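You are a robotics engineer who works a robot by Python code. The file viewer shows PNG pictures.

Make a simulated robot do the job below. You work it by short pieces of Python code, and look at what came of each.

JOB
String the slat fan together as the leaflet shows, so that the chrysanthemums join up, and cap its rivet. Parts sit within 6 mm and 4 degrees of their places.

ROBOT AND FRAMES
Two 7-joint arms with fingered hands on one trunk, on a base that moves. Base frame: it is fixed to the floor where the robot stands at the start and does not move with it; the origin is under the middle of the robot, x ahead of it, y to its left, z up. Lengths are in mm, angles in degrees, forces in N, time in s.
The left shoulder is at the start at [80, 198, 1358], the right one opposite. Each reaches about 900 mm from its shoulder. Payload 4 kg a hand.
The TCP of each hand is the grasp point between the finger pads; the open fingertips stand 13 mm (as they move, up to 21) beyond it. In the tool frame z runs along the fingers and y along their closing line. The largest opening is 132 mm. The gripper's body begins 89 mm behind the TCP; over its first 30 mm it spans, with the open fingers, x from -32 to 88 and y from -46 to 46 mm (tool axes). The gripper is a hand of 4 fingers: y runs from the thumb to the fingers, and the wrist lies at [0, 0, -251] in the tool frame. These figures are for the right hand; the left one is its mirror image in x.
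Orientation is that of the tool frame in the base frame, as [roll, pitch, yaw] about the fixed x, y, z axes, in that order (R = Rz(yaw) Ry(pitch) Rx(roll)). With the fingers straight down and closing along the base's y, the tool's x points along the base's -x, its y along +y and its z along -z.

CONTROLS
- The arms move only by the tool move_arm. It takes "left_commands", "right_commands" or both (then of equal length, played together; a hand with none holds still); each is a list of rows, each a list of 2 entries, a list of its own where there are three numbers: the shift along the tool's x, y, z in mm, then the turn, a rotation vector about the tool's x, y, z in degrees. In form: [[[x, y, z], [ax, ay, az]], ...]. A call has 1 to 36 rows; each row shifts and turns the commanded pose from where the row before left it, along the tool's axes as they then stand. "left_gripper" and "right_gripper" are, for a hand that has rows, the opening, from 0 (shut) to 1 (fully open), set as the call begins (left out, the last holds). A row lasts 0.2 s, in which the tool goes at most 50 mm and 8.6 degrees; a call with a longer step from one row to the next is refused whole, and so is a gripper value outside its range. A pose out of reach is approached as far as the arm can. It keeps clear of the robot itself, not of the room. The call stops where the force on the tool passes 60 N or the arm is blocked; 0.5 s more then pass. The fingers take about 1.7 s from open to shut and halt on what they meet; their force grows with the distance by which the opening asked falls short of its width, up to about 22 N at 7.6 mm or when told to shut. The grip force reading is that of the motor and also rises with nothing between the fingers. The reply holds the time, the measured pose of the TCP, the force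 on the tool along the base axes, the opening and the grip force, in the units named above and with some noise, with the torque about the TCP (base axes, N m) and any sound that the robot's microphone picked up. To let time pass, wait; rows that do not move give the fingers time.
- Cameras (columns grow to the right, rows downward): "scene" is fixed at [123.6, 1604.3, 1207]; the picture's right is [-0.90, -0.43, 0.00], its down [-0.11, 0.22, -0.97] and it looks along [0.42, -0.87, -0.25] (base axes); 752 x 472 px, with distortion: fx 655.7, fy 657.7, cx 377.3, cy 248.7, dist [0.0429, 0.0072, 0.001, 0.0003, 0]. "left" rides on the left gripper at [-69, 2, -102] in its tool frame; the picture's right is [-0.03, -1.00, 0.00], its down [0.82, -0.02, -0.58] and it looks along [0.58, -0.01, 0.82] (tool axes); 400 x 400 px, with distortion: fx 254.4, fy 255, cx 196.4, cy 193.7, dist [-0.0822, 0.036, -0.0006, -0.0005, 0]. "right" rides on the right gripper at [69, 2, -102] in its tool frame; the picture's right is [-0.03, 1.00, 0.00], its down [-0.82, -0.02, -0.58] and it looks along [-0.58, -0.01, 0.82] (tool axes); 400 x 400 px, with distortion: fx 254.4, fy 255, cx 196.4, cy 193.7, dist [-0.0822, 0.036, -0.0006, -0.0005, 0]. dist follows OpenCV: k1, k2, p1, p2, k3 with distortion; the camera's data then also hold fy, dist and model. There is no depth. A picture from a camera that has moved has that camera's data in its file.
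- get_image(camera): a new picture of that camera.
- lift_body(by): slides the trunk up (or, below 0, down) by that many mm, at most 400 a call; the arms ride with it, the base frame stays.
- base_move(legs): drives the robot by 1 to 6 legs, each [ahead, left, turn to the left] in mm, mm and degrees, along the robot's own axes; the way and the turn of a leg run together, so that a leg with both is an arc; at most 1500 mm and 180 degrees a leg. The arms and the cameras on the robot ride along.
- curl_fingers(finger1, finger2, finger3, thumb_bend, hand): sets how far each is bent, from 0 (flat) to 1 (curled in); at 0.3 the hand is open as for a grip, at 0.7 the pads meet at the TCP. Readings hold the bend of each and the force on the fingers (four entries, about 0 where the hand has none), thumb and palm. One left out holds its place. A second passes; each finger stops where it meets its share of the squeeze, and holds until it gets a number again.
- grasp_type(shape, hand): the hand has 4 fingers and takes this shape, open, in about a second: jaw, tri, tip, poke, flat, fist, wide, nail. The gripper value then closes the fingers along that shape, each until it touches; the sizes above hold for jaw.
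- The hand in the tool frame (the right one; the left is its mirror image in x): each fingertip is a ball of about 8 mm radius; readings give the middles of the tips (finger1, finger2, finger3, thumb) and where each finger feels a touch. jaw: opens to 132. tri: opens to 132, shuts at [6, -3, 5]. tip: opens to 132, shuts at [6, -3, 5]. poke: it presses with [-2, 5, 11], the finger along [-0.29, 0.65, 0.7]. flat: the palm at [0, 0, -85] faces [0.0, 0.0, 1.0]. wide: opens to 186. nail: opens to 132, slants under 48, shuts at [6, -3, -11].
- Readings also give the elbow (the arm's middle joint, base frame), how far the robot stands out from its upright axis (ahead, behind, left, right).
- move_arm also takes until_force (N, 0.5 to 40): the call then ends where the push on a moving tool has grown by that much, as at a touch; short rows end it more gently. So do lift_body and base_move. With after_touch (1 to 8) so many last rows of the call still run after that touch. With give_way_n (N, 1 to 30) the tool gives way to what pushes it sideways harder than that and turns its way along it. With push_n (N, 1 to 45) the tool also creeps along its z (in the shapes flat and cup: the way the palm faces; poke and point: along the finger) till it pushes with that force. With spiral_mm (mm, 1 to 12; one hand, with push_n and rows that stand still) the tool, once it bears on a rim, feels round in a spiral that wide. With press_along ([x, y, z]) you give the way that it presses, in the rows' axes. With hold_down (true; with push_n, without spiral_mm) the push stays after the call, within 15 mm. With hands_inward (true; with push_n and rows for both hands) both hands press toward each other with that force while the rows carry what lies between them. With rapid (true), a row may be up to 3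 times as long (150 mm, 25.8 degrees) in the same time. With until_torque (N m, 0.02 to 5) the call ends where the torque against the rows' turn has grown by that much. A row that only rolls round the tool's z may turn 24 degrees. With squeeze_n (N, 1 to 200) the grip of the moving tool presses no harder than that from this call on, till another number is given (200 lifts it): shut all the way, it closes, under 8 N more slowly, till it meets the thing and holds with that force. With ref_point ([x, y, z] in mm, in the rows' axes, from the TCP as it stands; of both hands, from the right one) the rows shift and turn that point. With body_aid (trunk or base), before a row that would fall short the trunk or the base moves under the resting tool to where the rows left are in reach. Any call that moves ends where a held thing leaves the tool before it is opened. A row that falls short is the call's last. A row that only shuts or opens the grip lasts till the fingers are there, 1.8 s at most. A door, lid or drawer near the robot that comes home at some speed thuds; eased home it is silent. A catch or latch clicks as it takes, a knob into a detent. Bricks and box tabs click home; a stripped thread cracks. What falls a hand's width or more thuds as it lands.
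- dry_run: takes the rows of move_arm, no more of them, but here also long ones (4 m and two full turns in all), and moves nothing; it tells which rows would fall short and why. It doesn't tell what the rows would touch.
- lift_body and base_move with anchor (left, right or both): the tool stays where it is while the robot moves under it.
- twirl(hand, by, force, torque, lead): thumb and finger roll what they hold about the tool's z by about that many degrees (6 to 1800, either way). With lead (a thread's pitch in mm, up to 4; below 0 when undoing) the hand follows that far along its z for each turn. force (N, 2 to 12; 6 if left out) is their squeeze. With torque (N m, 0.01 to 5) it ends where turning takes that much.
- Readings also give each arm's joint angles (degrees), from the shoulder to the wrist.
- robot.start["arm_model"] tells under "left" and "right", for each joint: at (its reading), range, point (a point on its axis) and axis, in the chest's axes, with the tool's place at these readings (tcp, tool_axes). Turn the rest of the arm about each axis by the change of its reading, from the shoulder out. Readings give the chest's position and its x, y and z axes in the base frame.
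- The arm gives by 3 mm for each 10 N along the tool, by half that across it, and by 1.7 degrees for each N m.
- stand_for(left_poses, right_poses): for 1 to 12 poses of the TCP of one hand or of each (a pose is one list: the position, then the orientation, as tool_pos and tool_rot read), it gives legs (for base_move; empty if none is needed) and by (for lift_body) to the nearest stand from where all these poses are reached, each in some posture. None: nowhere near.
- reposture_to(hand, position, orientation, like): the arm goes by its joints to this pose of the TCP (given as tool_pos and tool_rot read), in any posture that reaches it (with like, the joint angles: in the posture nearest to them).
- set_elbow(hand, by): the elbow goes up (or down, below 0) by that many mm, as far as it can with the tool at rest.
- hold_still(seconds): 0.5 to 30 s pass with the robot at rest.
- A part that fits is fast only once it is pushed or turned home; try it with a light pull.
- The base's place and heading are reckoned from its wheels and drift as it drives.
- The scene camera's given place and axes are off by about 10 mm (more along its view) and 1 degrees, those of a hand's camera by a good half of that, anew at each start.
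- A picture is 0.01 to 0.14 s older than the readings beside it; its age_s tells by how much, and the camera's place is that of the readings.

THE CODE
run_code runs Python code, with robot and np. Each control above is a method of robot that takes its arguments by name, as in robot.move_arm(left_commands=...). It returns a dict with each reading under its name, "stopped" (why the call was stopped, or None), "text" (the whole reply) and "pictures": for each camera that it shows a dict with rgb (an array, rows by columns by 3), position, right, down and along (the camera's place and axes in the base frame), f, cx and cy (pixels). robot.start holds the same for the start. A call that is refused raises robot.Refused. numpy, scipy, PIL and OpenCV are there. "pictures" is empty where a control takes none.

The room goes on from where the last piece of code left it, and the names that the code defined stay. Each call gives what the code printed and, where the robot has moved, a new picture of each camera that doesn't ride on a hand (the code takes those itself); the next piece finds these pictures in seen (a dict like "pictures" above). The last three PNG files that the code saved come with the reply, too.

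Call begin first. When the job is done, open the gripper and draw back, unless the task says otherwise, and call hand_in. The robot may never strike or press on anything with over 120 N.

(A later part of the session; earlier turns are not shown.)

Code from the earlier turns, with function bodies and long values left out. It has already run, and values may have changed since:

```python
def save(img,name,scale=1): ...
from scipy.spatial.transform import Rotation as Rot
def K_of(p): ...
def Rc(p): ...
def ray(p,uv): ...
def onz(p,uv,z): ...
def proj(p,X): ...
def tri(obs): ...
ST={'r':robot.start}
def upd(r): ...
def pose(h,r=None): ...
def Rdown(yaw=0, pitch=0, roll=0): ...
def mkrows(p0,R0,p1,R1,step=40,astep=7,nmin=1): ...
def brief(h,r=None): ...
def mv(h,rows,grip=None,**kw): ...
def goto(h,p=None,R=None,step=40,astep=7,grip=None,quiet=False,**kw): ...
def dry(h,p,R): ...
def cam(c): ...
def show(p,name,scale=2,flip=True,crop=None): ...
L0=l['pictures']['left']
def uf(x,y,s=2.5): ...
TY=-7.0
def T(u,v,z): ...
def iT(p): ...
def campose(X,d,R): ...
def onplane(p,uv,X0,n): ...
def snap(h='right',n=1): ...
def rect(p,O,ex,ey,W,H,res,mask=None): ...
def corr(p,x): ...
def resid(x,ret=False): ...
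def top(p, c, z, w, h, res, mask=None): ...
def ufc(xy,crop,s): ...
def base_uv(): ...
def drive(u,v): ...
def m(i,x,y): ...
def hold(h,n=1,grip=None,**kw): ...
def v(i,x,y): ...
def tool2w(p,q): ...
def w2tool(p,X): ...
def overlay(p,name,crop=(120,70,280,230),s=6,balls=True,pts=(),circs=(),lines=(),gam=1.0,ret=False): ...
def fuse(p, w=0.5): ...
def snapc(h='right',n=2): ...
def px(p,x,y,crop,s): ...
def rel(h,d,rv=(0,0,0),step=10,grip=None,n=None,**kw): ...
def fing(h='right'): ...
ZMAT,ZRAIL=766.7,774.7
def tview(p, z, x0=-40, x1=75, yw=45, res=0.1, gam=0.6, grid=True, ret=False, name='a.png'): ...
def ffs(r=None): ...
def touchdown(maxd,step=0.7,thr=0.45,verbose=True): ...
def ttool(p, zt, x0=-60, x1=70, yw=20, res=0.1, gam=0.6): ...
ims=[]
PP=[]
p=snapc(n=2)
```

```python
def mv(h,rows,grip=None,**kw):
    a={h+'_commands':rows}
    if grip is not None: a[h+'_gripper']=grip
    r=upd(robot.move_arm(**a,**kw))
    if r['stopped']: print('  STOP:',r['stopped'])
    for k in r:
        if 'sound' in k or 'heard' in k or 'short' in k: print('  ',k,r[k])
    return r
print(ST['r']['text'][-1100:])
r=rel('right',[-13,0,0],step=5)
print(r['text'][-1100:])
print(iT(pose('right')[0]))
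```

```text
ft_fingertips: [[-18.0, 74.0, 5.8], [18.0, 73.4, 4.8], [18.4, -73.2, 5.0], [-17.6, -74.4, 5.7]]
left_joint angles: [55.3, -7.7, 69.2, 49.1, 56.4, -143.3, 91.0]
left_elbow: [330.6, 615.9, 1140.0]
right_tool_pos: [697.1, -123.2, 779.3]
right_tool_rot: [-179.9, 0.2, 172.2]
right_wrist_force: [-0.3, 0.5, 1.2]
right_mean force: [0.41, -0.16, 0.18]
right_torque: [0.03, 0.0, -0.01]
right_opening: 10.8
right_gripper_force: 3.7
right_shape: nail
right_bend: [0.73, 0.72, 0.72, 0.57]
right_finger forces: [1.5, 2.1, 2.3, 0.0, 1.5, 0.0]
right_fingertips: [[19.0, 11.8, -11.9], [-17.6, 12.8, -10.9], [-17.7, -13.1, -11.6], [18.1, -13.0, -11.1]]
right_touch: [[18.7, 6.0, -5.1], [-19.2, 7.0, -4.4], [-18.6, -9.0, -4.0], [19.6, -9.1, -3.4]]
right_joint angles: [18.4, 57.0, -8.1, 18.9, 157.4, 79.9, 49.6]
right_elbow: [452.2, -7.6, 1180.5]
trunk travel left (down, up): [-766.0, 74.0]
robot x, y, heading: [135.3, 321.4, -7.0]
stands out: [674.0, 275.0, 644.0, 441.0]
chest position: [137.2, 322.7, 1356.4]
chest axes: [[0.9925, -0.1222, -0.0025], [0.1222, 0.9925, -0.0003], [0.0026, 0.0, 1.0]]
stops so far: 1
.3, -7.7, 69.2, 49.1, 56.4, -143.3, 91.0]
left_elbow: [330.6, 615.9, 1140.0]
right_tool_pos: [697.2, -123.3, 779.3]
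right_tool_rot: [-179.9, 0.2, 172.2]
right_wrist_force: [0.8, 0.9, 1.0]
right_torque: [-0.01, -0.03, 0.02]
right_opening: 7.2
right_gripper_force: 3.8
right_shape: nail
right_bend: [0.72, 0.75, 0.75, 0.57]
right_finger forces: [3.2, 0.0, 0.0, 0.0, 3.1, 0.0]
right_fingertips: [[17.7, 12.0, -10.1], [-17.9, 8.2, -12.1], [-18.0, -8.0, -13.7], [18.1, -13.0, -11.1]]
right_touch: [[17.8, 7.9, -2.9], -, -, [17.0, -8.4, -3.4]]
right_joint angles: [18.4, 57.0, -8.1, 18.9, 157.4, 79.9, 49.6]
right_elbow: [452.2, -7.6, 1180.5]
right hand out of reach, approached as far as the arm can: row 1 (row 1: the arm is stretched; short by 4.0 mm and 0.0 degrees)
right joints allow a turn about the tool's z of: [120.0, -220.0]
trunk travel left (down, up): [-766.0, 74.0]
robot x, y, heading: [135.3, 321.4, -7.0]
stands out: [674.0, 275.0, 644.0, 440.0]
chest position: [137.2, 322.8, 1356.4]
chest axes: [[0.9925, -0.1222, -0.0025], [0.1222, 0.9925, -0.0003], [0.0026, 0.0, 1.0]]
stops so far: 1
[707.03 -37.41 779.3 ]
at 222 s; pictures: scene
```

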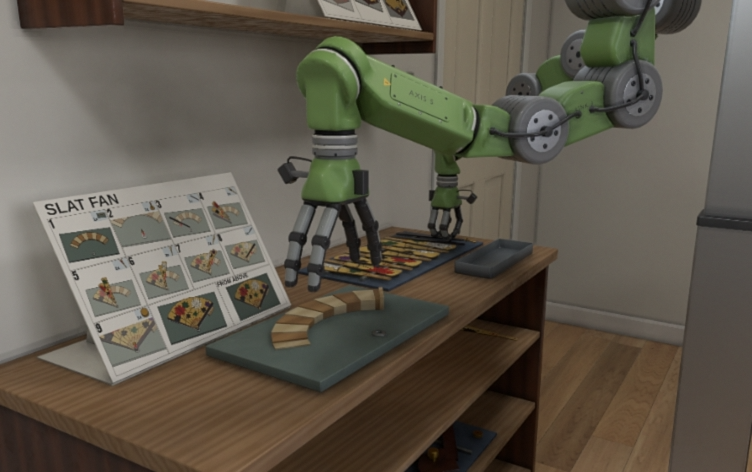

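```python
def mv(h,rows,grip=None,**kw):
    a={h+'_commands':rows}
    if grip is not None: a[h+'_gripper']=grip
    r=upd(robot.move_arm(**a,**kw))
    if r['stopped']: print('  STOP:',r['stopped'])
    for line in r['text'].split('\n'):
        if any(w in line for w in ('reach','sound','heard','short','thud','click')): print('  NOTE:',line)
    return r
hold('right',1,19/132); upd(robot.hold_still(seconds=0.5)); fing()
rel('right',[3,0,-30],step=8)
r=upd(robot.lift_body(by=-120,anchor='both')); print(r['stopped'],r['chest position'],r['left_tool_pos'],r['right_tool_pos'],r['right_elbow'])
p=snapc(n=2);show(p,'a.png',2.5)
```

```text
shape nail open 19.2 bend [0.7, 0.7, 0.7, 0.54] tips [[18.4, 17.6, -9.9], [-18.6, 16.4, -11.9], [-18.0, -16.9, -11.1], [18.4, -17.7, -11.2]] ff [0.1, 0.0, 0.1, 0.0, 0.0, 0.0] gf 0.1 touch None
None [137.2, 323.5, 1247.6] [533.4, 840.3, 962.7] [693.5, -121.5, 810.2] [415.7, 9.9, 1025.6]
at 229 s; pictures: scene, a.png
```

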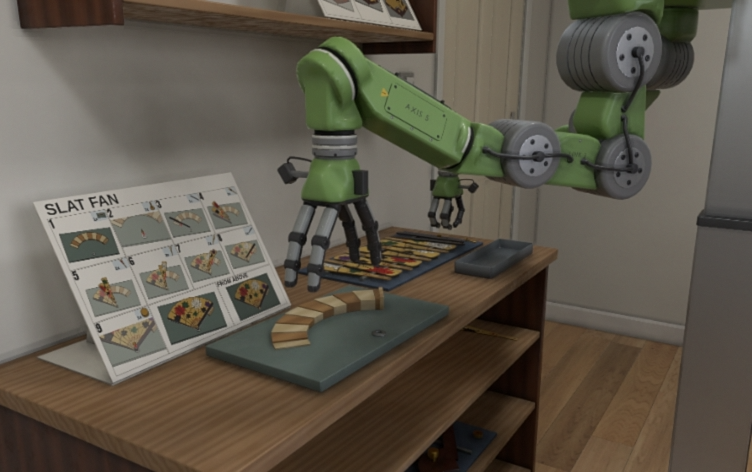

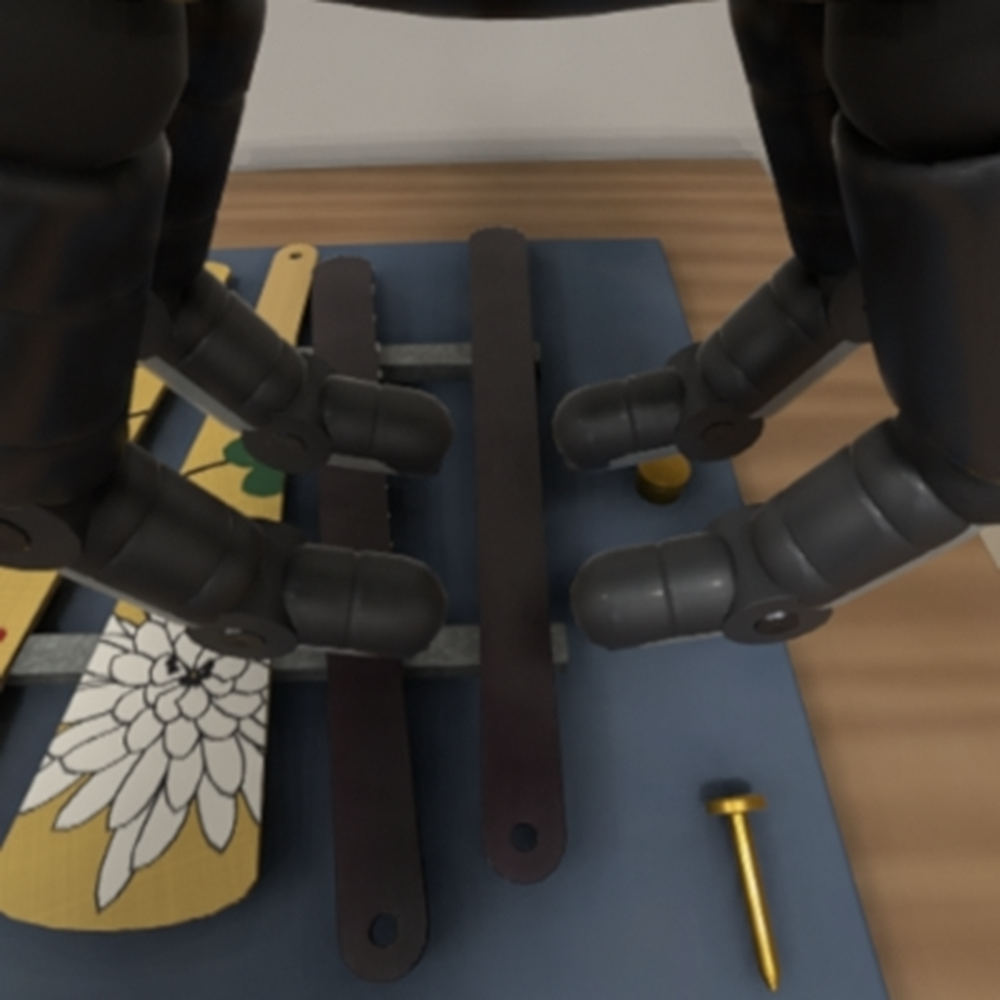

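```python
ZRAIL=776.7;ZG=779.7;ZS=778.8
R=Rdown(-7.55,0)
goto('right',T(657+80,-38.4,795),R,step=15)
p=snapc(n=3);print(iT(p['tp']))
tview(p,ZG,x0=-70,x1=70,res=0.125)
```

```text
right pos [ 728.  -127.3  793.9] rot [180.   -0.1 172.3] F [-0.9 -0.6  0.2] open 19.2 gf 0.0 stop None t 230.2
[737.45 -37.8  793.55]
at 231 s; pictures: scene, a.png
```

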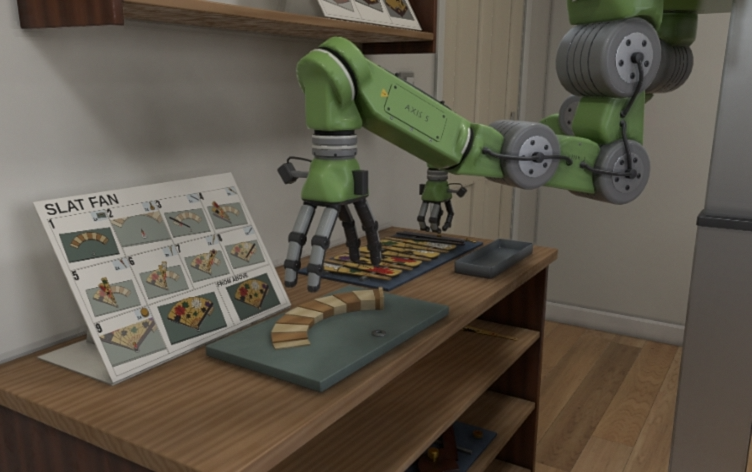

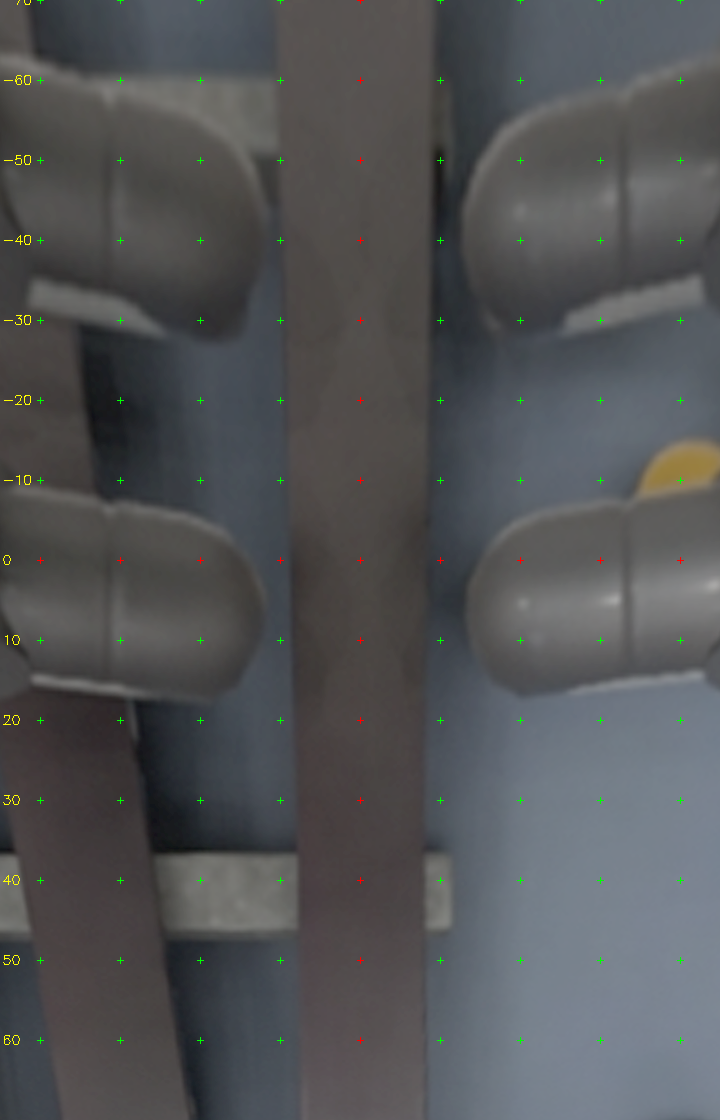

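```python
rel('right',[-21,0.6,0]); rel('right',[0,0,18],step=5)
touchdown(4.3)
rel('right',[0,0,-0.5])
p=snapc(n=2);print(iT(p['tp']));fing()
r=hold('right',1,0.0,squeeze_n=6); fing()
p=snapc(n=2);print(iT(p['tp']));fing()
tview(p,ZG,x0=-70,x1=70,res=0.125)
```

```text
0 [749.2, -130.0, 774.8] [0.  0.1 0.  0.  0.  0. ] None
1 [749.2, -130.2, 774.8] [0.1 0.  0.  0.1 0.  0. ] None
2 [747.4, -129.1, 773.7] [0.1 0.  0.1 0.  0.  0. ] None
3 [748.1, -130.6, 774.9] [0.1 0.  0.1 0.1 0.1 0. ] None
4 [747.1, -129.5, 773.5] [0.3 0.  0.1 0.1 0.  0. ] None
5 [747.4, -129.9, 773.1] [0.9 0.  0.1 0.1 0.1 0. ] [[19.4, 31.3, -6.7], None, None, None]
[758.02 -37.7  772.54]
shape nail open 19.4 bend [0.7, 0.7, 0.7, 0.54] tips [[17.8, 17.0, -11.4], [-18.6, 16.4, -11.9], [-18.0, -16.9, -11.1], [18.4, -17.7, -11.2]] ff [0.6, 0.0, 0.1, 0.0, 0.0, 0.0] gf 0.0 touch [[18.7, 31.3, -6.6], None, None, None]
shape nail open 14.1 bend [0.72, 0.72, 0.71, 0.56] tips [[18.4, 12.7, -10.6], [-18.1, 13.4, -10.7], [-17.5, -15.0, -10.9], [17.4, -15.3, -11.3]] ff [3.6, 4.7, 4.6, 0.0, 3.9, 0.0] gf 5.6 touch [[15.0, 9.1, -4.6], [-22.1, 8.4, -5.1], [-19.7, -10.6, -5.4], [16.3, -8.0, -5.3]]
[757.24 -38.16 772.78]
shape nail open 14.1 bend [0.72, 0.72, 0.71, 0.56] tips [[18.4, 12.7, -10.6], [-18.1, 13.4, -10.7], [-17.5, -15.0, -10.9], [17.4, -15.3, -11.3]] ff [3.9, 5.0, 4.8, 0.0, 4.4, 0.1] gf 5.8 touch [[15.0, 8.1, -5.1], [-22.2, 9.3, -4.8], [-19.7, -9.4, -5.9], [16.7, -8.1, -5.6]]
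at 241 s; pictures: scene, a.png
```

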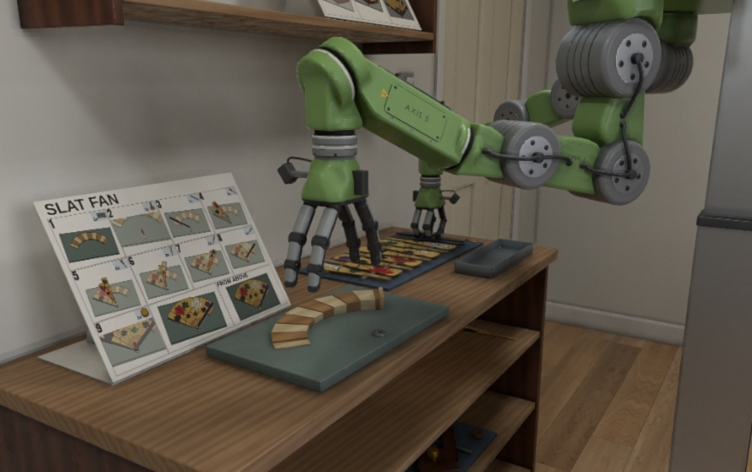

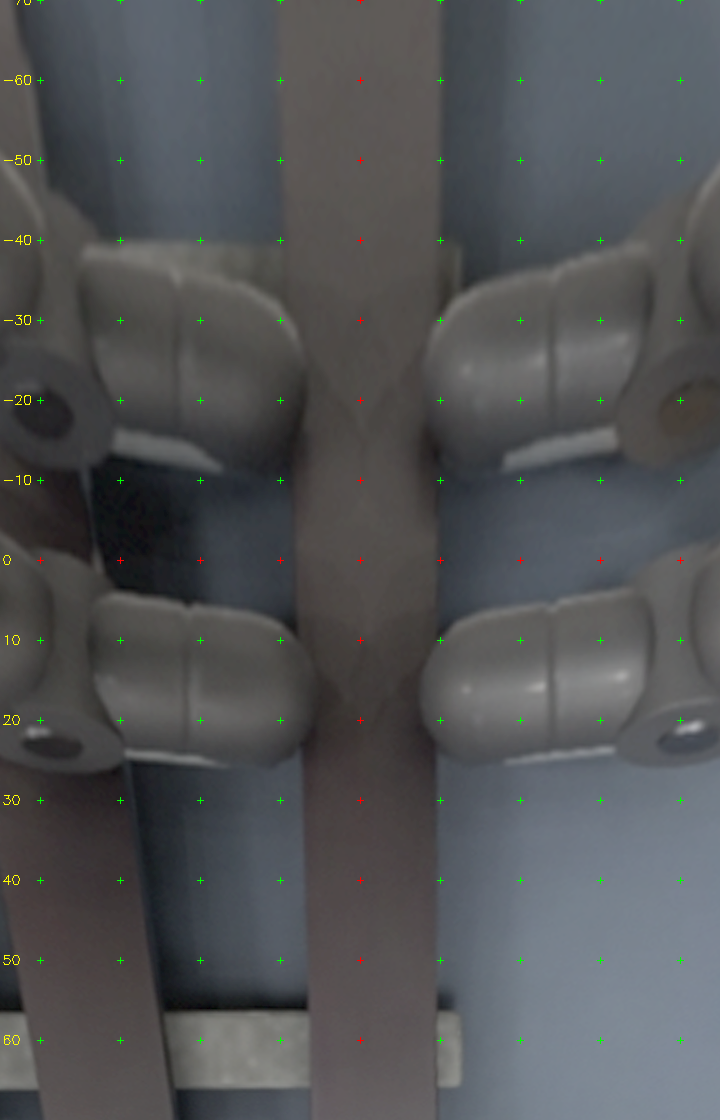

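```python
rel('right',[0,0,-4],step=4); rel('right',[-13,1,0],step=5)
def tz():
    t=ST['r'].get('right_touch') or []
    return np.array([q if q else [np.nan]*3 for q in t]).T
for i in range(9):
    r=upd(robot.hold_still(seconds=5)); print(r['time'],r['right_opening'],ffs(),tz()[1:].tolist() if len(tz()) else None)
    if np.sort(ffs())[-4]<0.4: break
```

```text
NOTE: right hand out of reach, approached as far as the arm can: row 1 (row 1: the arm is stretched; short by 3.0 mm and 0.0 degrees)
246.7 13.7 [3.6 4.8 5.  0.1 3.6 0. ] [[7.4, 9.2, -10.5, -8.7], [-4.2, -5.1, -5.1, -4.1]]
251.7 13.7 [4.  4.7 5.  0.  3.7 0.1] [[7.8, 9.7, -9.8, -8.8], [-4.4, -5.2, -5.4, -4.4]]
256.7 13.2 [4.8 4.  4.4 0.1 4.5 0.1] [[8.7, 10.1, -8.6, -9.2], [-4.2, -3.9, -4.1, -4.3]]
261.7 13.1 [3.8 4.1 4.2 0.1 4.  0.1] [[8.1, 8.5, -9.9, -7.9], [-4.3, -3.3, -4.0, -3.4]]
266.7 13.1 [3.9 4.1 4.2 0.  3.9 0. ] [[8.2, 8.6, -9.8, -10.1], [-4.9, -5.0, -4.0, -3.5]]
271.7 12.5 [4.7 3.4 4.5 0.1 3.8 0. ] [[7.9, 9.5, -9.5, -9.3], [-4.1, -3.7, -3.8, -4.0]]
276.7 12.5 [4.2 4.8 6.1 0.  3.1 0. ] [[7.3, 8.6, -9.2, -8.6], [-3.6, -4.4, -4.2, -4.4]]
281.7 12.5 [4.2 4.9 6.  0.  3.1 0. ] [[7.6, 8.2, -9.1, -8.9], [-3.7, -3.3, -4.2, -3.8]]
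286.7 12.5 [3.3 4.5 5.  0.1 2.8 0.1] [[8.9, 9.1, -9.3, -9.1], [-4.3, -4.1, -4.7, -4.3]]
at 287 s; pictures: scene
```

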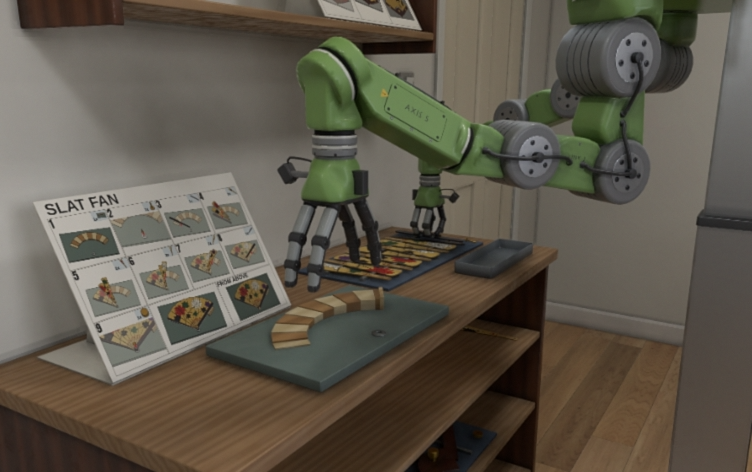

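```python
r=upd(robot.base_move(legs=[[15,-130,0]],anchor='right')); print(r['stopped'],base_uv(),iT(pose('right')[0]));fing()
rel('right',[-13,1,0],step=5)
p=snapc(n=2);print(iT(p['tp']));fing()
show(p,'a.png',2.5)
```

```text
None [101.89 207.36   0.  ] [758.61 -34.1  776.8 ]
shape nail open 12.9 bend [0.72, 0.72, 0.71, 0.56] tips [[18.2, 12.7, -10.8], [-17.7, 14.3, -11.1], [-18.1, -15.2, -11.1], [17.6, -14.4, -10.3]] ff [4.9, 4.5, 4.9, 0.0, 4.3, 0.0] gf 6.0 touch [[13.7, 8.1, -3.6], [-22.0, 9.2, -3.8], [-21.2, -10.1, -4.2], [15.9, -8.8, -3.8]]
[771.94 -34.4  777.51]
shape nail open 12.9 bend [0.72, 0.72, 0.71, 0.56] tips [[18.2, 12.7, -10.8], [-17.7, 14.3, -11.1], [-18.1, -15.2, -11.1], [17.6, -14.4, -10.3]] ff [4.8, 4.3, 4.9, 0.0, 4.3, 0.1] gf 5.8 touch [[14.2, 8.1, -3.7], [-21.9, 8.9, -4.1], [-19.7, -10.1, -3.3], [16.2, -9.5, -4.7]]
at 292 s; pictures: scene, a.png
```

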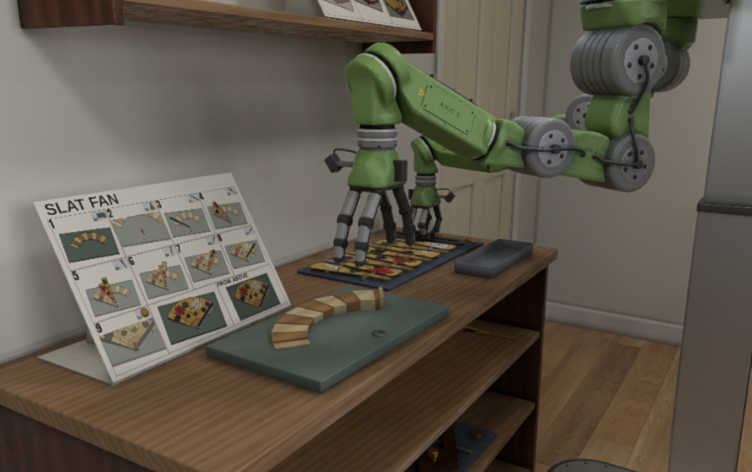

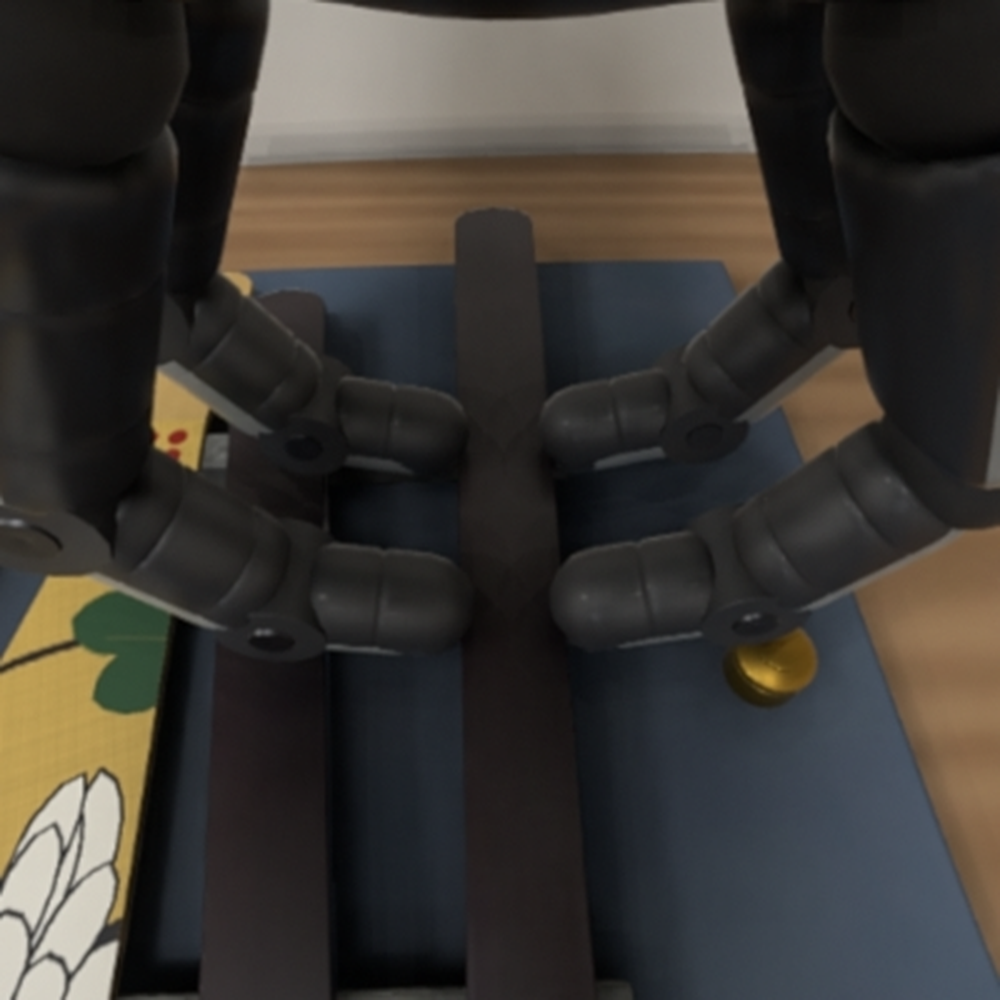

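```python
rel('right',[0,0,2.8]);fing()
hold('right',1,20/132); upd(robot.hold_still(seconds=0.5)); fing()
rel('right',[0,0,-35],step=8)
goto('right',T(660,-75,835),Rdown(-7.5,0),step=25)
p=snapc(n=3);print(iT(p['tp']))
tview(p,ZMAT+4,x0=-40,x1=70,yw=60,res=0.125)
```

```text
shape nail open 13.1 bend [0.72, 0.72, 0.71, 0.56] tips [[18.2, 12.7, -10.8], [-17.7, 14.3, -11.1], [-18.1, -15.2, -11.1], [17.6, -14.4, -10.3]] ff [5.1, 4.2, 4.7, 0.0, 5.0, 0.1] gf 6.3 touch [[13.9, 7.7, -4.2], [-22.0, 9.0, -3.6], [-19.5, -10.3, -3.4], [17.1, -9.3, -3.7]]
shape nail open 19.8 bend [0.7, 0.7, 0.7, 0.54] tips [[17.9, 17.6, -10.9], [-17.4, 18.2, -10.2], [-17.7, -17.9, -11.2], [18.1, -17.5, -10.2]] ff [0.0, 0.0, 0.0, 0.1, 0.1, 0.0] gf 0.1 touch None
right pos [ 645.4 -156.8  836.9] rot [-179.8    0.   172.6] F [ 0.4 -0.1 -0.2] open 19.8 gf 0.1 stop None t 297.5
[659.38 -77.23 837.54]
at 298 s; pictures: scene, a.png
```

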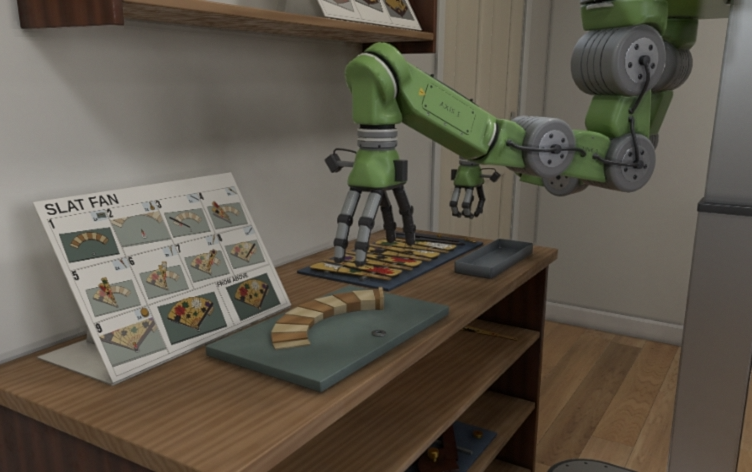

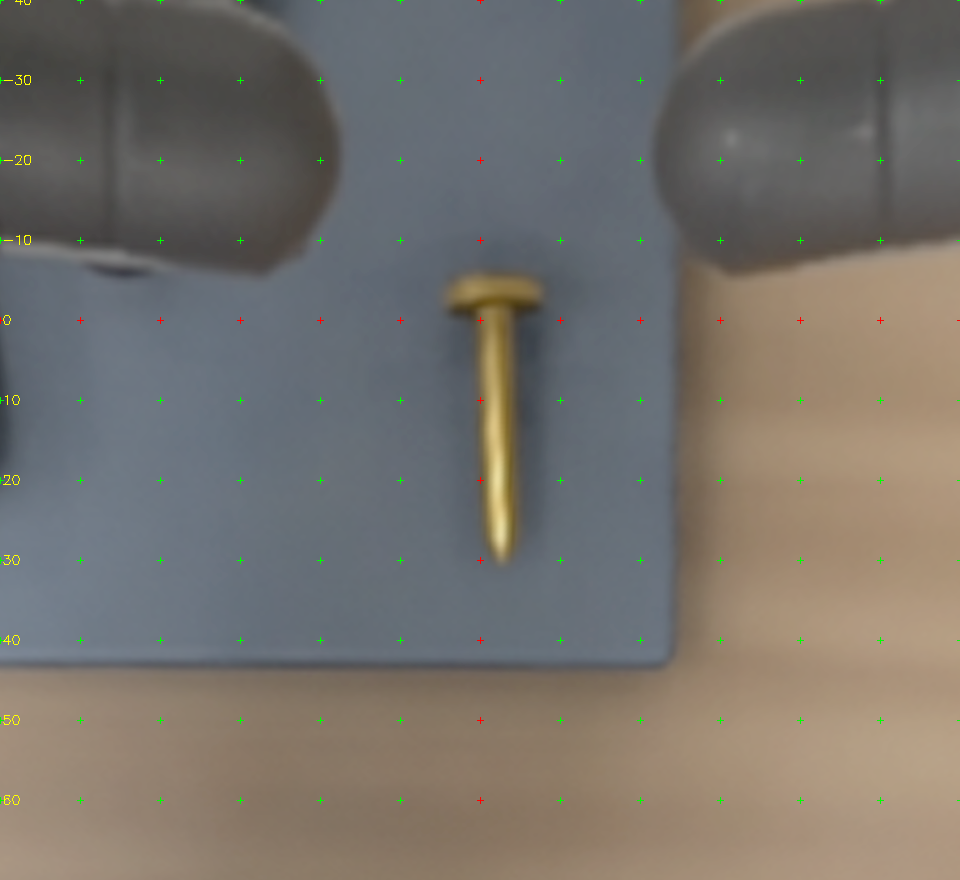

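```python
print('rear things',onz(L0,[(86,261),(98,326),(272,337),(200,330)],0))
def Rhor(yaw=0,tilt=0):
    # fingers ahead (table frame + yaw), tool x up; tilt>0: fingers dip
    M=np.array([[0,0,1],[0,-1,0],[1,0,0.]]).T
    return Rot.from_euler('z',TY+yaw,degrees=True)*Rot.from_euler('y',tilt,degrees=True)*Rot.from_matrix(M)
for yaw in (0,25,-25):
    R=Rhor(yaw)
    ps=[list(T(491,680,z))+list(R.as_euler('xyz',degrees=True)) for z in (815,880)]
    r=robot.stand_for(right_poses=ps); print(yaw,r['text'][:400])
print(ST['r']['right_joint angles'])
```

```text
rear things [[ -878.34  1069.73     0.  ]
 [-1736.12  1173.08     0.  ]
 [-1882.13  -359.27     0.  ]
 [-1757.7    295.06     0.  ]]
0 legs: [[0.0, 300.0, 0.0]]
by: -100.0
25 legs: [[-75.0, 150.0, 0.0]]
by: -200.0
-25 legs: [[0.0, 375.0, 0.0]]
by: -100.0
[10.5, 15.7, 29.2, 71.6, 111.4, 157.7, 11.2]
at 298 s; pictures: scene
```

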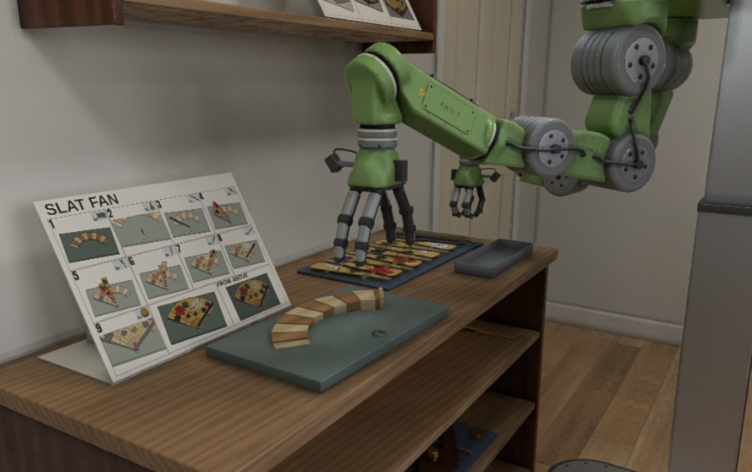

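```python
def path(h,wps,step=40,astep=7,start=None):
    p0,R0=start or pose(h);rows=[]
    for p,R in wps:
        rows+=mkrows(p0,R0,np.array(p,float),R,step,astep);p0,R0=np.array(p,float),R
    return rows
def dryp(h,wps,step=80,astep=15):
    return robot.dry_run(**{h+'_commands':path(h,wps,step,astep)})['text'].split('\n')[0][:700]
def gop(h,wps,step=40,astep=7,**kw):
    rows=path(h,wps,step,astep)
    for i in range(0,len(rows),36):
        r=mv(h,rows[i:i+36],**kw)
        if r['stopped'] or 'out of reach' in r['text']: return False
    return True
P=T(640,10,900)
for sg in (1,-1):
    wps=[(P,Rdown(-7)),(P,Rdown(-7+sg*90)),(P,Rdown(-7+sg*179.9)),(T(680,10,900),Rhor(0,45)),(T(700,10,860),Rhor(0,0))]
    print(sg,dryp('right',wps))
    wps=[(P,Rdown(-7)),(P,Rdown(-7+sg*90)),(T(680,10,900),Rdown(-7+sg*135)),(T(700,10,860),Rhor(0,0))]
    print(sg,dryp('right',wps))
    wps=[(P,Rdown(-7)),(T(700,10,880),Rdown(-7,-90)),(T(700,10,880),Rot.from_rotvec(T(sg*np.pi/2,0,0))*Rdown(-7,-90)),(T(700,10,860),Rhor(0,0))]
    print(sg,dryp('right',wps))
```

```text
1 right hand would fall short: row 21, 22, 23 (row 21: joint 5 at its end (1 is at the shoulder); short by 3.0 mm and 3.0 degrees; another posture of the arm reaches the last pose; with body_aid the robot looks for a place from which the rows are in reach)
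1 every row is in reach
1 right hand would fall short: row 7, 8, 14, 15, 16, 17, 18, 19, 20, 21 (row 7: joint 3, 5 at its end (1 is at the shoulder); short by 6.0 mm and 8.0 degrees; another posture of the arm reaches the last pose; with body_aid the robot looks for a place from which the rows are in reach)
-1 right hand would fall short: row 13, 14, 15, 16, 17, 18, 19, 20, 21, 22 (row 13: joint 6, 7 at its end (1 is at the shoulder); short by 2.0 mm and 8.0 degrees; another posture of the arm reaches the last pose; with body_aid the robot looks for a place from which the rows are in reach)
-1 right hand would fall short: row 13, 14, 15, 16, 17, 18 (row 13: joint 7 at its end (1 is at the shoulder); short by 3.0 mm and 6.0 degrees; another posture of the arm reaches the last pose; with body_aid the robot looks for a place from which the rows are in reach)
-1 right hand would fall short: row 7, 8 (row 7: joint 3, 5 at its end (1 is at the shoulder); short by 6.0 mm and 8.0 degrees; another posture of the arm reaches the last pose; with body_aid the robot looks for a place from which the rows are in reach)
at 298 s; pictures: scene
```

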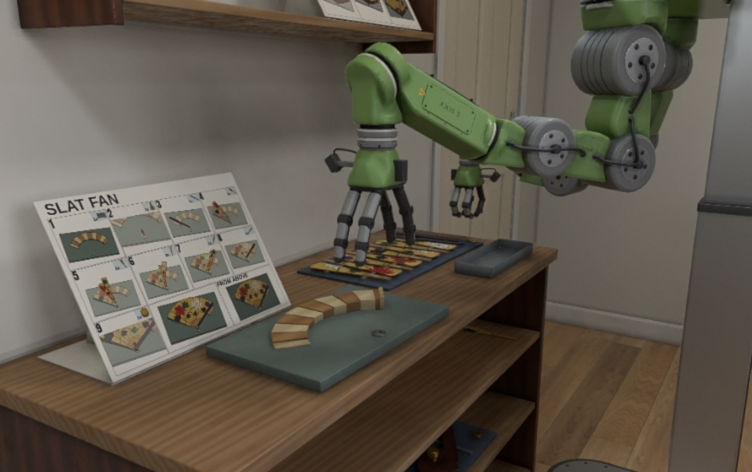

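```python
wps=[(P,Rdown(-7)),(P,Rdown(-7+90)),(T(680,10,910),Rdown(-7+135)),(T(700,10,900),Rhor(0,0))]
print(dryp('right',wps))
ok=gop('right',wps,astep=8); r=ST['r'];print(ok,r['right_joint angles'],iT(r['right_elbow']),r['chest position'],r['time'])
print(dryp('right',[(T(700,10,810),Rhor(0,0)),(T(680,30,810),Rhor(0,0)),(T(720,-10,810),Rhor(0,0))]))
p=snapc(n=1);show(p,'a.png',2);print(iT(p['tp']))
save(cam('scene')['rgb'][0:350,300:752],'s.png',2.5)
ok=gop('right',wps[::-1][1:],astep=8); r=ST['r'];print(ok,r['right_joint angles'])
```

```text
every row is in reach
True [0.1, -26.1, 23.9, 92.0, 141.4, -0.1, -51.3] [143.23  10.94 935.4 ] [133.7, 194.7, 1256.5] 305.3
every row is in reach
[700.64  10.29 898.97]
True [0.1, 0.4, 60.2, 58.0, 104.7, 165.1, 14.2]
at 312 s; pictures: scene, a.png, s.png
```

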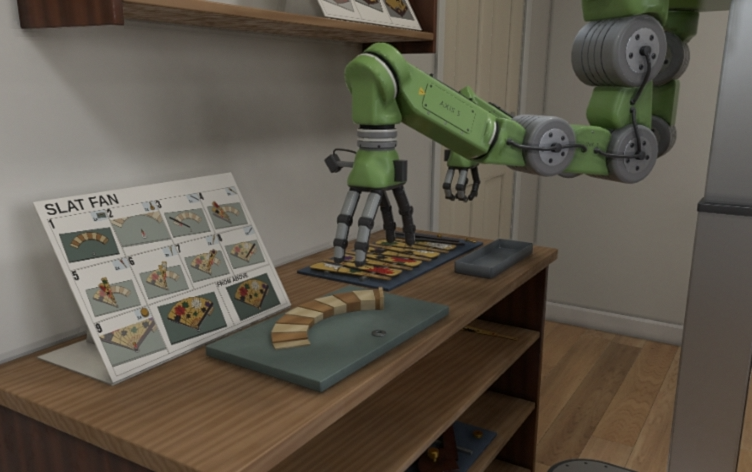

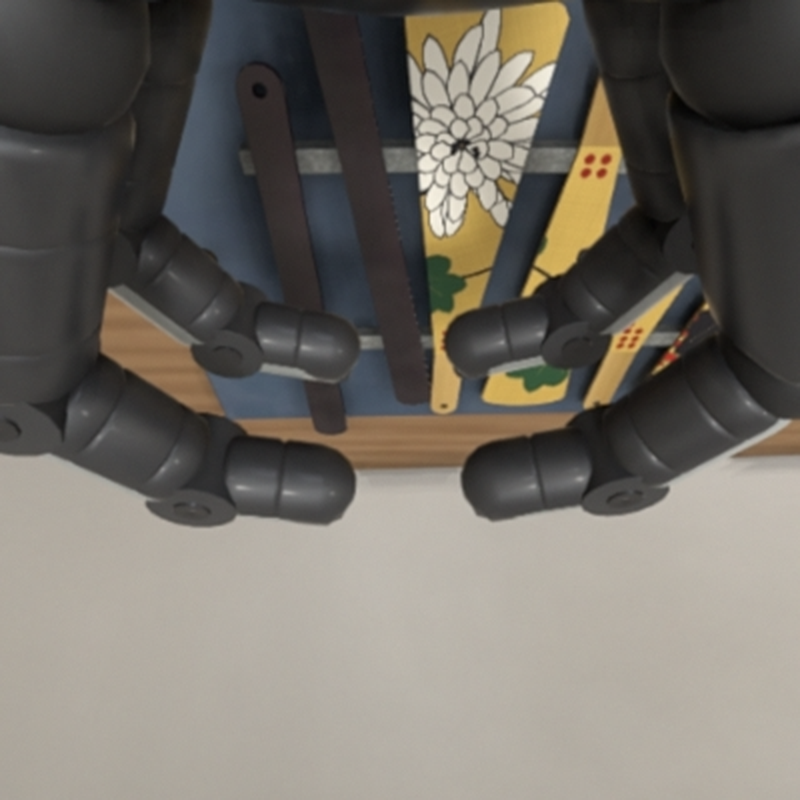

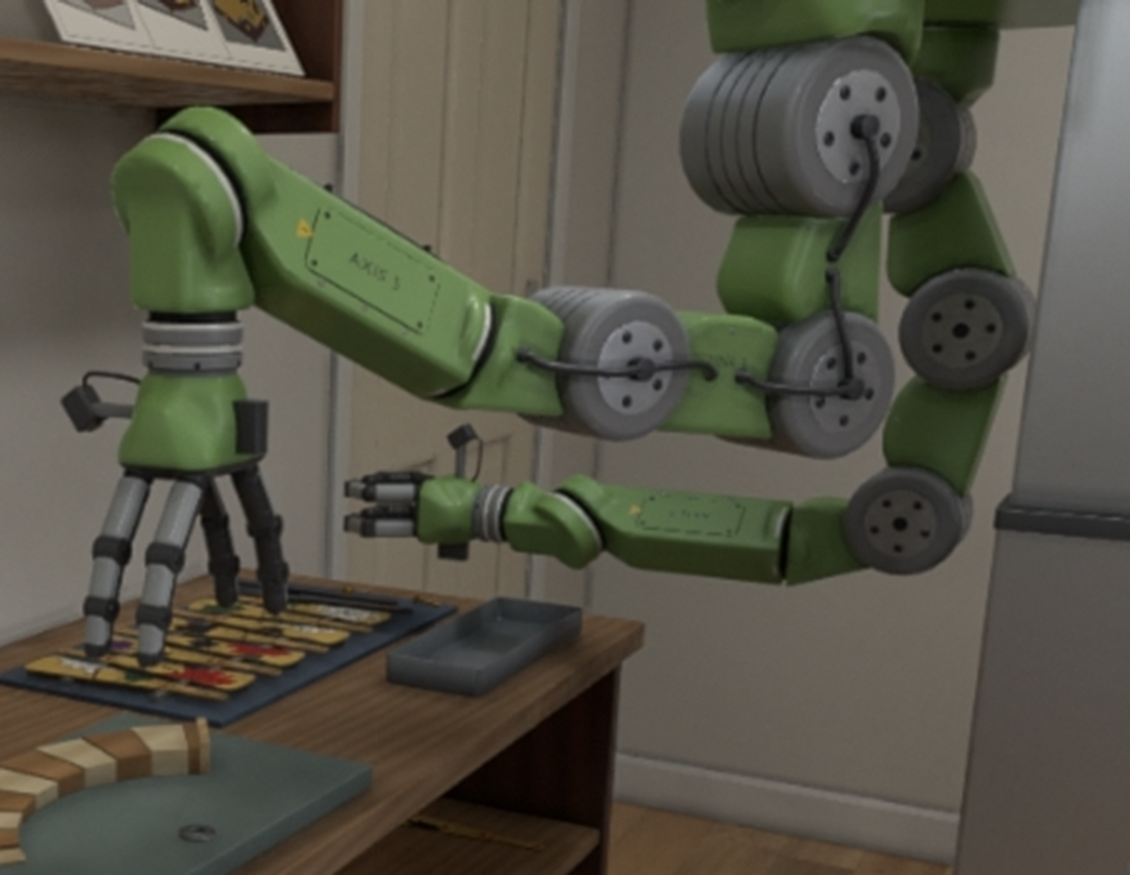

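```python
hold('right',1,13/132); upd(robot.hold_still(seconds=1.2)); fing()
R=Rdown(-5.8,0)
# grip point on the pin, table frame
gp=np.array([659.4-13,-77.2-2.1])
goto('right',T(gp[0]-18,gp[1]-0.4+0.6,850),R,quiet=True)
goto('right',T(gp[0]-18,gp[1]-0.4+0.6,785),R,step=15)
p=snapc(n=3);print(iT(p['tp']))
tview(p,ZMAT+4,x0=-55,x1=45,yw=55,res=0.1)
```

```text
shape nail open 12.1 bend [0.72, 0.72, 0.72, 0.57] tips [[18.0, 13.7, -10.6], [-18.1, 13.9, -10.6], [-17.3, -14.1, -11.0], [18.2, -13.6, -10.4]] ff [0.1, 0.0, 0.0, 0.0, 0.0, 0.0] gf 0.1 touch None
right pos [ 614.6 -155.4  785.4] rot [179.9  -0.1 174.6] F [-1.   0.3  0. ] open 12.1 gf 0.1 stop None t 317.2
[628.31 -78.94 785.98]
at 318 s; pictures: scene, a.png
```

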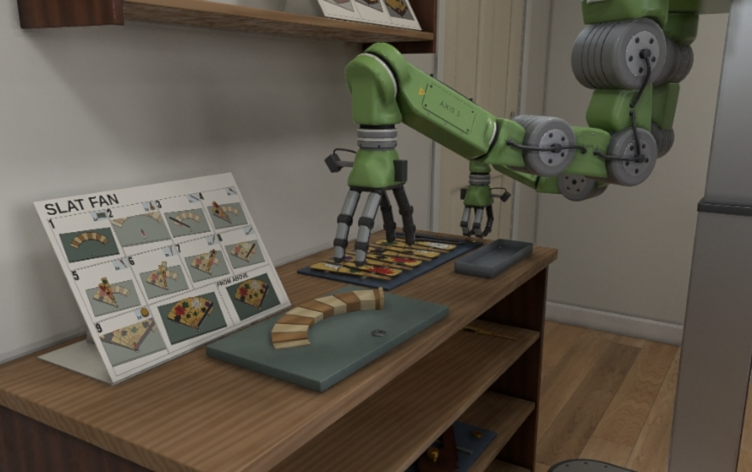

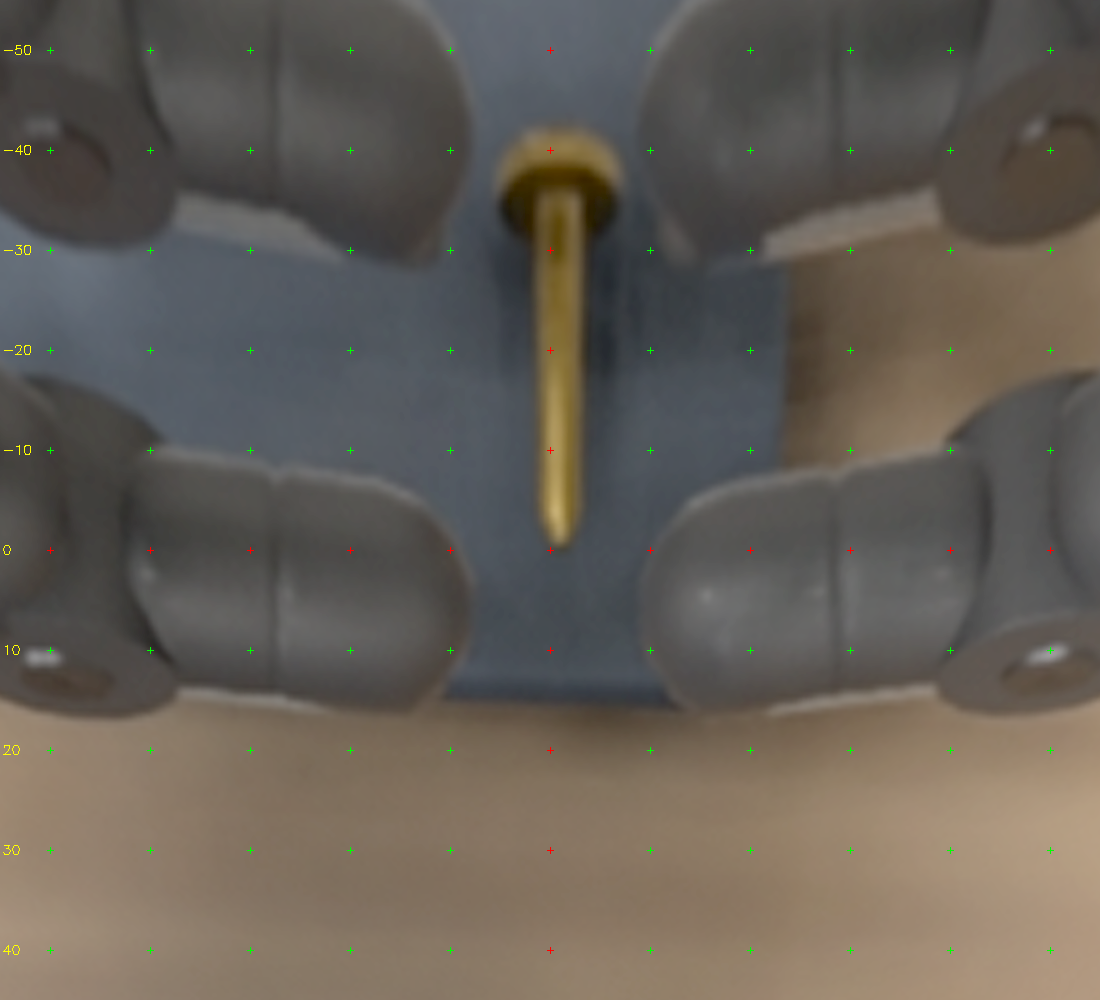

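```python
rel('right',[-1,-0.4,19],step=4)
touchdown(6,thr=0.6)
p=snapc(n=2);print(iT(p['tp']));fing()
a=overlay(p,'a.png',gam=0.6,crop=(140,150,260,280),ret=True,balls=False)
r=hold('right',1,0.0,squeeze_n=5,push_n=2); fing(); brief('right')
p=snapc(n=2);print(iT(p['tp']));fing()
b=overlay(p,'a.png',gam=0.6,crop=(140,150,260,280),ret=True,balls=False)
save(np.hstack([a,b]),'a.png')
```

```text
0 [616.1, -156.0, 767.1] [0.  0.  0.  0.  0.  0.1] None
1 [616.1, -155.9, 767.1] [0. 0. 0. 0. 0. 0.] None
2 [614.8, -156.1, 765.1] [0.  1.8 0.9 0.1 0.1 0. ] [None, [-17.7, 14.3, -2.2], [-17.8, -14.6, -3.1], None]
[629.39 -79.77 765.58]
shape nail open 12.5 bend [0.72, 0.72, 0.72, 0.57] tips [[18.0, 13.7, -10.6], [-18.1, 13.9, -10.6], [-17.3, -14.1, -11.0], [17.9, -13.8, -10.5]] ff [0.0, 1.6, 1.2, 0.0, 0.0, 0.0] gf 0.1 touch [None, [-18.3, 14.0, -2.2], [-18.3, -14.2, -3.3], None]
shape nail open 0.4 bend [0.76, 0.75, 0.75, 0.87] tips [[17.8, 6.2, -13.3], [-17.8, 6.5, -11.6], [-17.7, -7.6, -11.8], [17.9, -7.5, -11.2]] ff [0.0, 4.3, 4.4, 0.0, 0.1, 0.0] gf 5.2 touch [None, [-18.6, 1.7, -8.1], [-19.5, -2.2, -7.6], None]
right pos [ 615.  -156.3  765. ] rot [180.    0.  174.5] F [-0.3  0.   2.1] open 0.4 gf 5.2 stop None t 322.9
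[629.62 -79.85 765.42]
shape nail open 0.4 bend [0.76, 0.75, 0.75, 0.87] tips [[17.8, 6.2, -13.3], [-17.8, 6.5, -11.6], [-17.7, -7.6, -11.8], [17.9, -7.5, -11.2]] ff [0.1, 3.9, 3.9, 0.0, 0.1, 0.1] gf 5.1 touch [None, [-19.0, 1.9, -7.7], [-18.6, -2.0, -7.4], None]
at 323 s; pictures: scene, a.png
```

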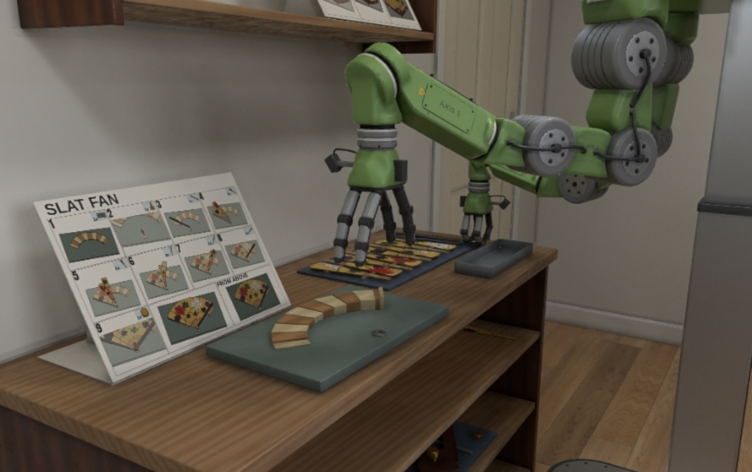

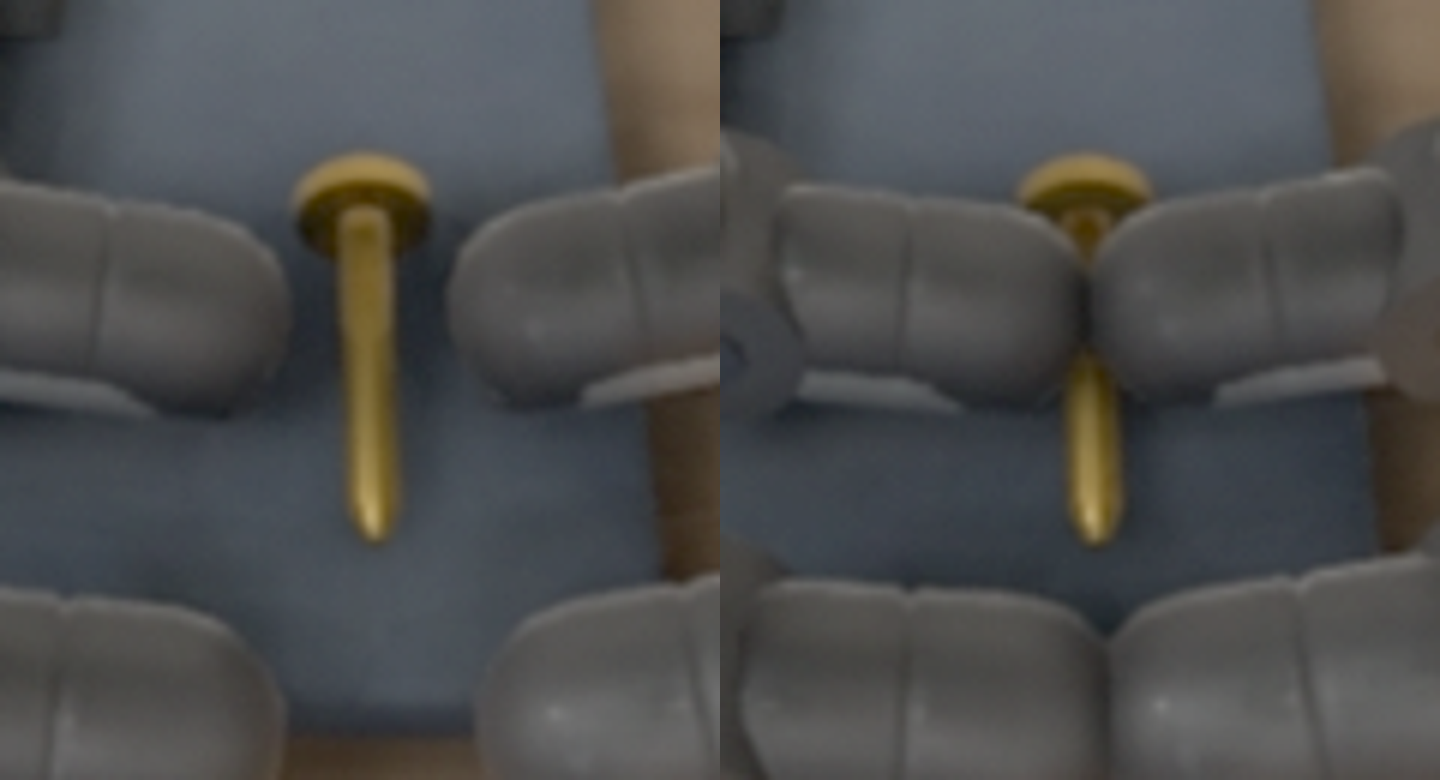

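```python
ZMAT=768.5
rel('right',[0,0,-8],step=4)
ims=[]
for i in range(3):
    p=snapc(n=2);fing();print(ST['r']['time'])
    ims.append(overlay(p,'a.png',gam=0.6,crop=(160,160,240,280),ret=True,balls=False))
    if i<2: upd(robot.hold_still(seconds=4))
save(np.hstack(ims),'a.png')
```

```text
shape nail open 0.3 bend [0.76, 0.75, 0.75, 0.87] tips [[17.8, 6.2, -13.3], [-17.7, 7.3, -12.4], [-18.5, -7.3, -12.1], [17.9, -7.5, -11.2]] ff [0.0, 2.7, 2.9, 0.0, 0.0, 0.0] gf 5.3 touch [None, [-17.6, 1.4, -8.0], [-17.4, -1.8, -7.4], None]
324.6
shape nail open 0.3 bend [0.76, 0.75, 0.75, 0.87] tips [[17.8, 6.2, -13.3], [-17.7, 7.3, -12.4], [-18.5, -7.3, -12.1], [17.9, -7.5, -11.2]] ff [0.1, 2.8, 2.9, 0.0, 0.0, 0.1] gf 5.1 touch [None, [-17.3, 1.5, -7.5], [-16.7, -1.9, -6.9], None]
329.1
shape nail open 0.3 bend [0.76, 0.75, 0.75, 0.87] tips [[17.8, 6.2, -13.3], [-17.7, 7.3, -12.4], [-18.5, -7.3, -12.1], [17.9, -7.5, -11.2]] ff [0.0, 2.9, 2.8, 0.1, 0.0, 0.0] gf 5.0 touch [None, [-17.2, 1.3, -7.0], [-16.8, -1.6, -7.3], None]
333.6
at 334 s; pictures: scene, a.png
```

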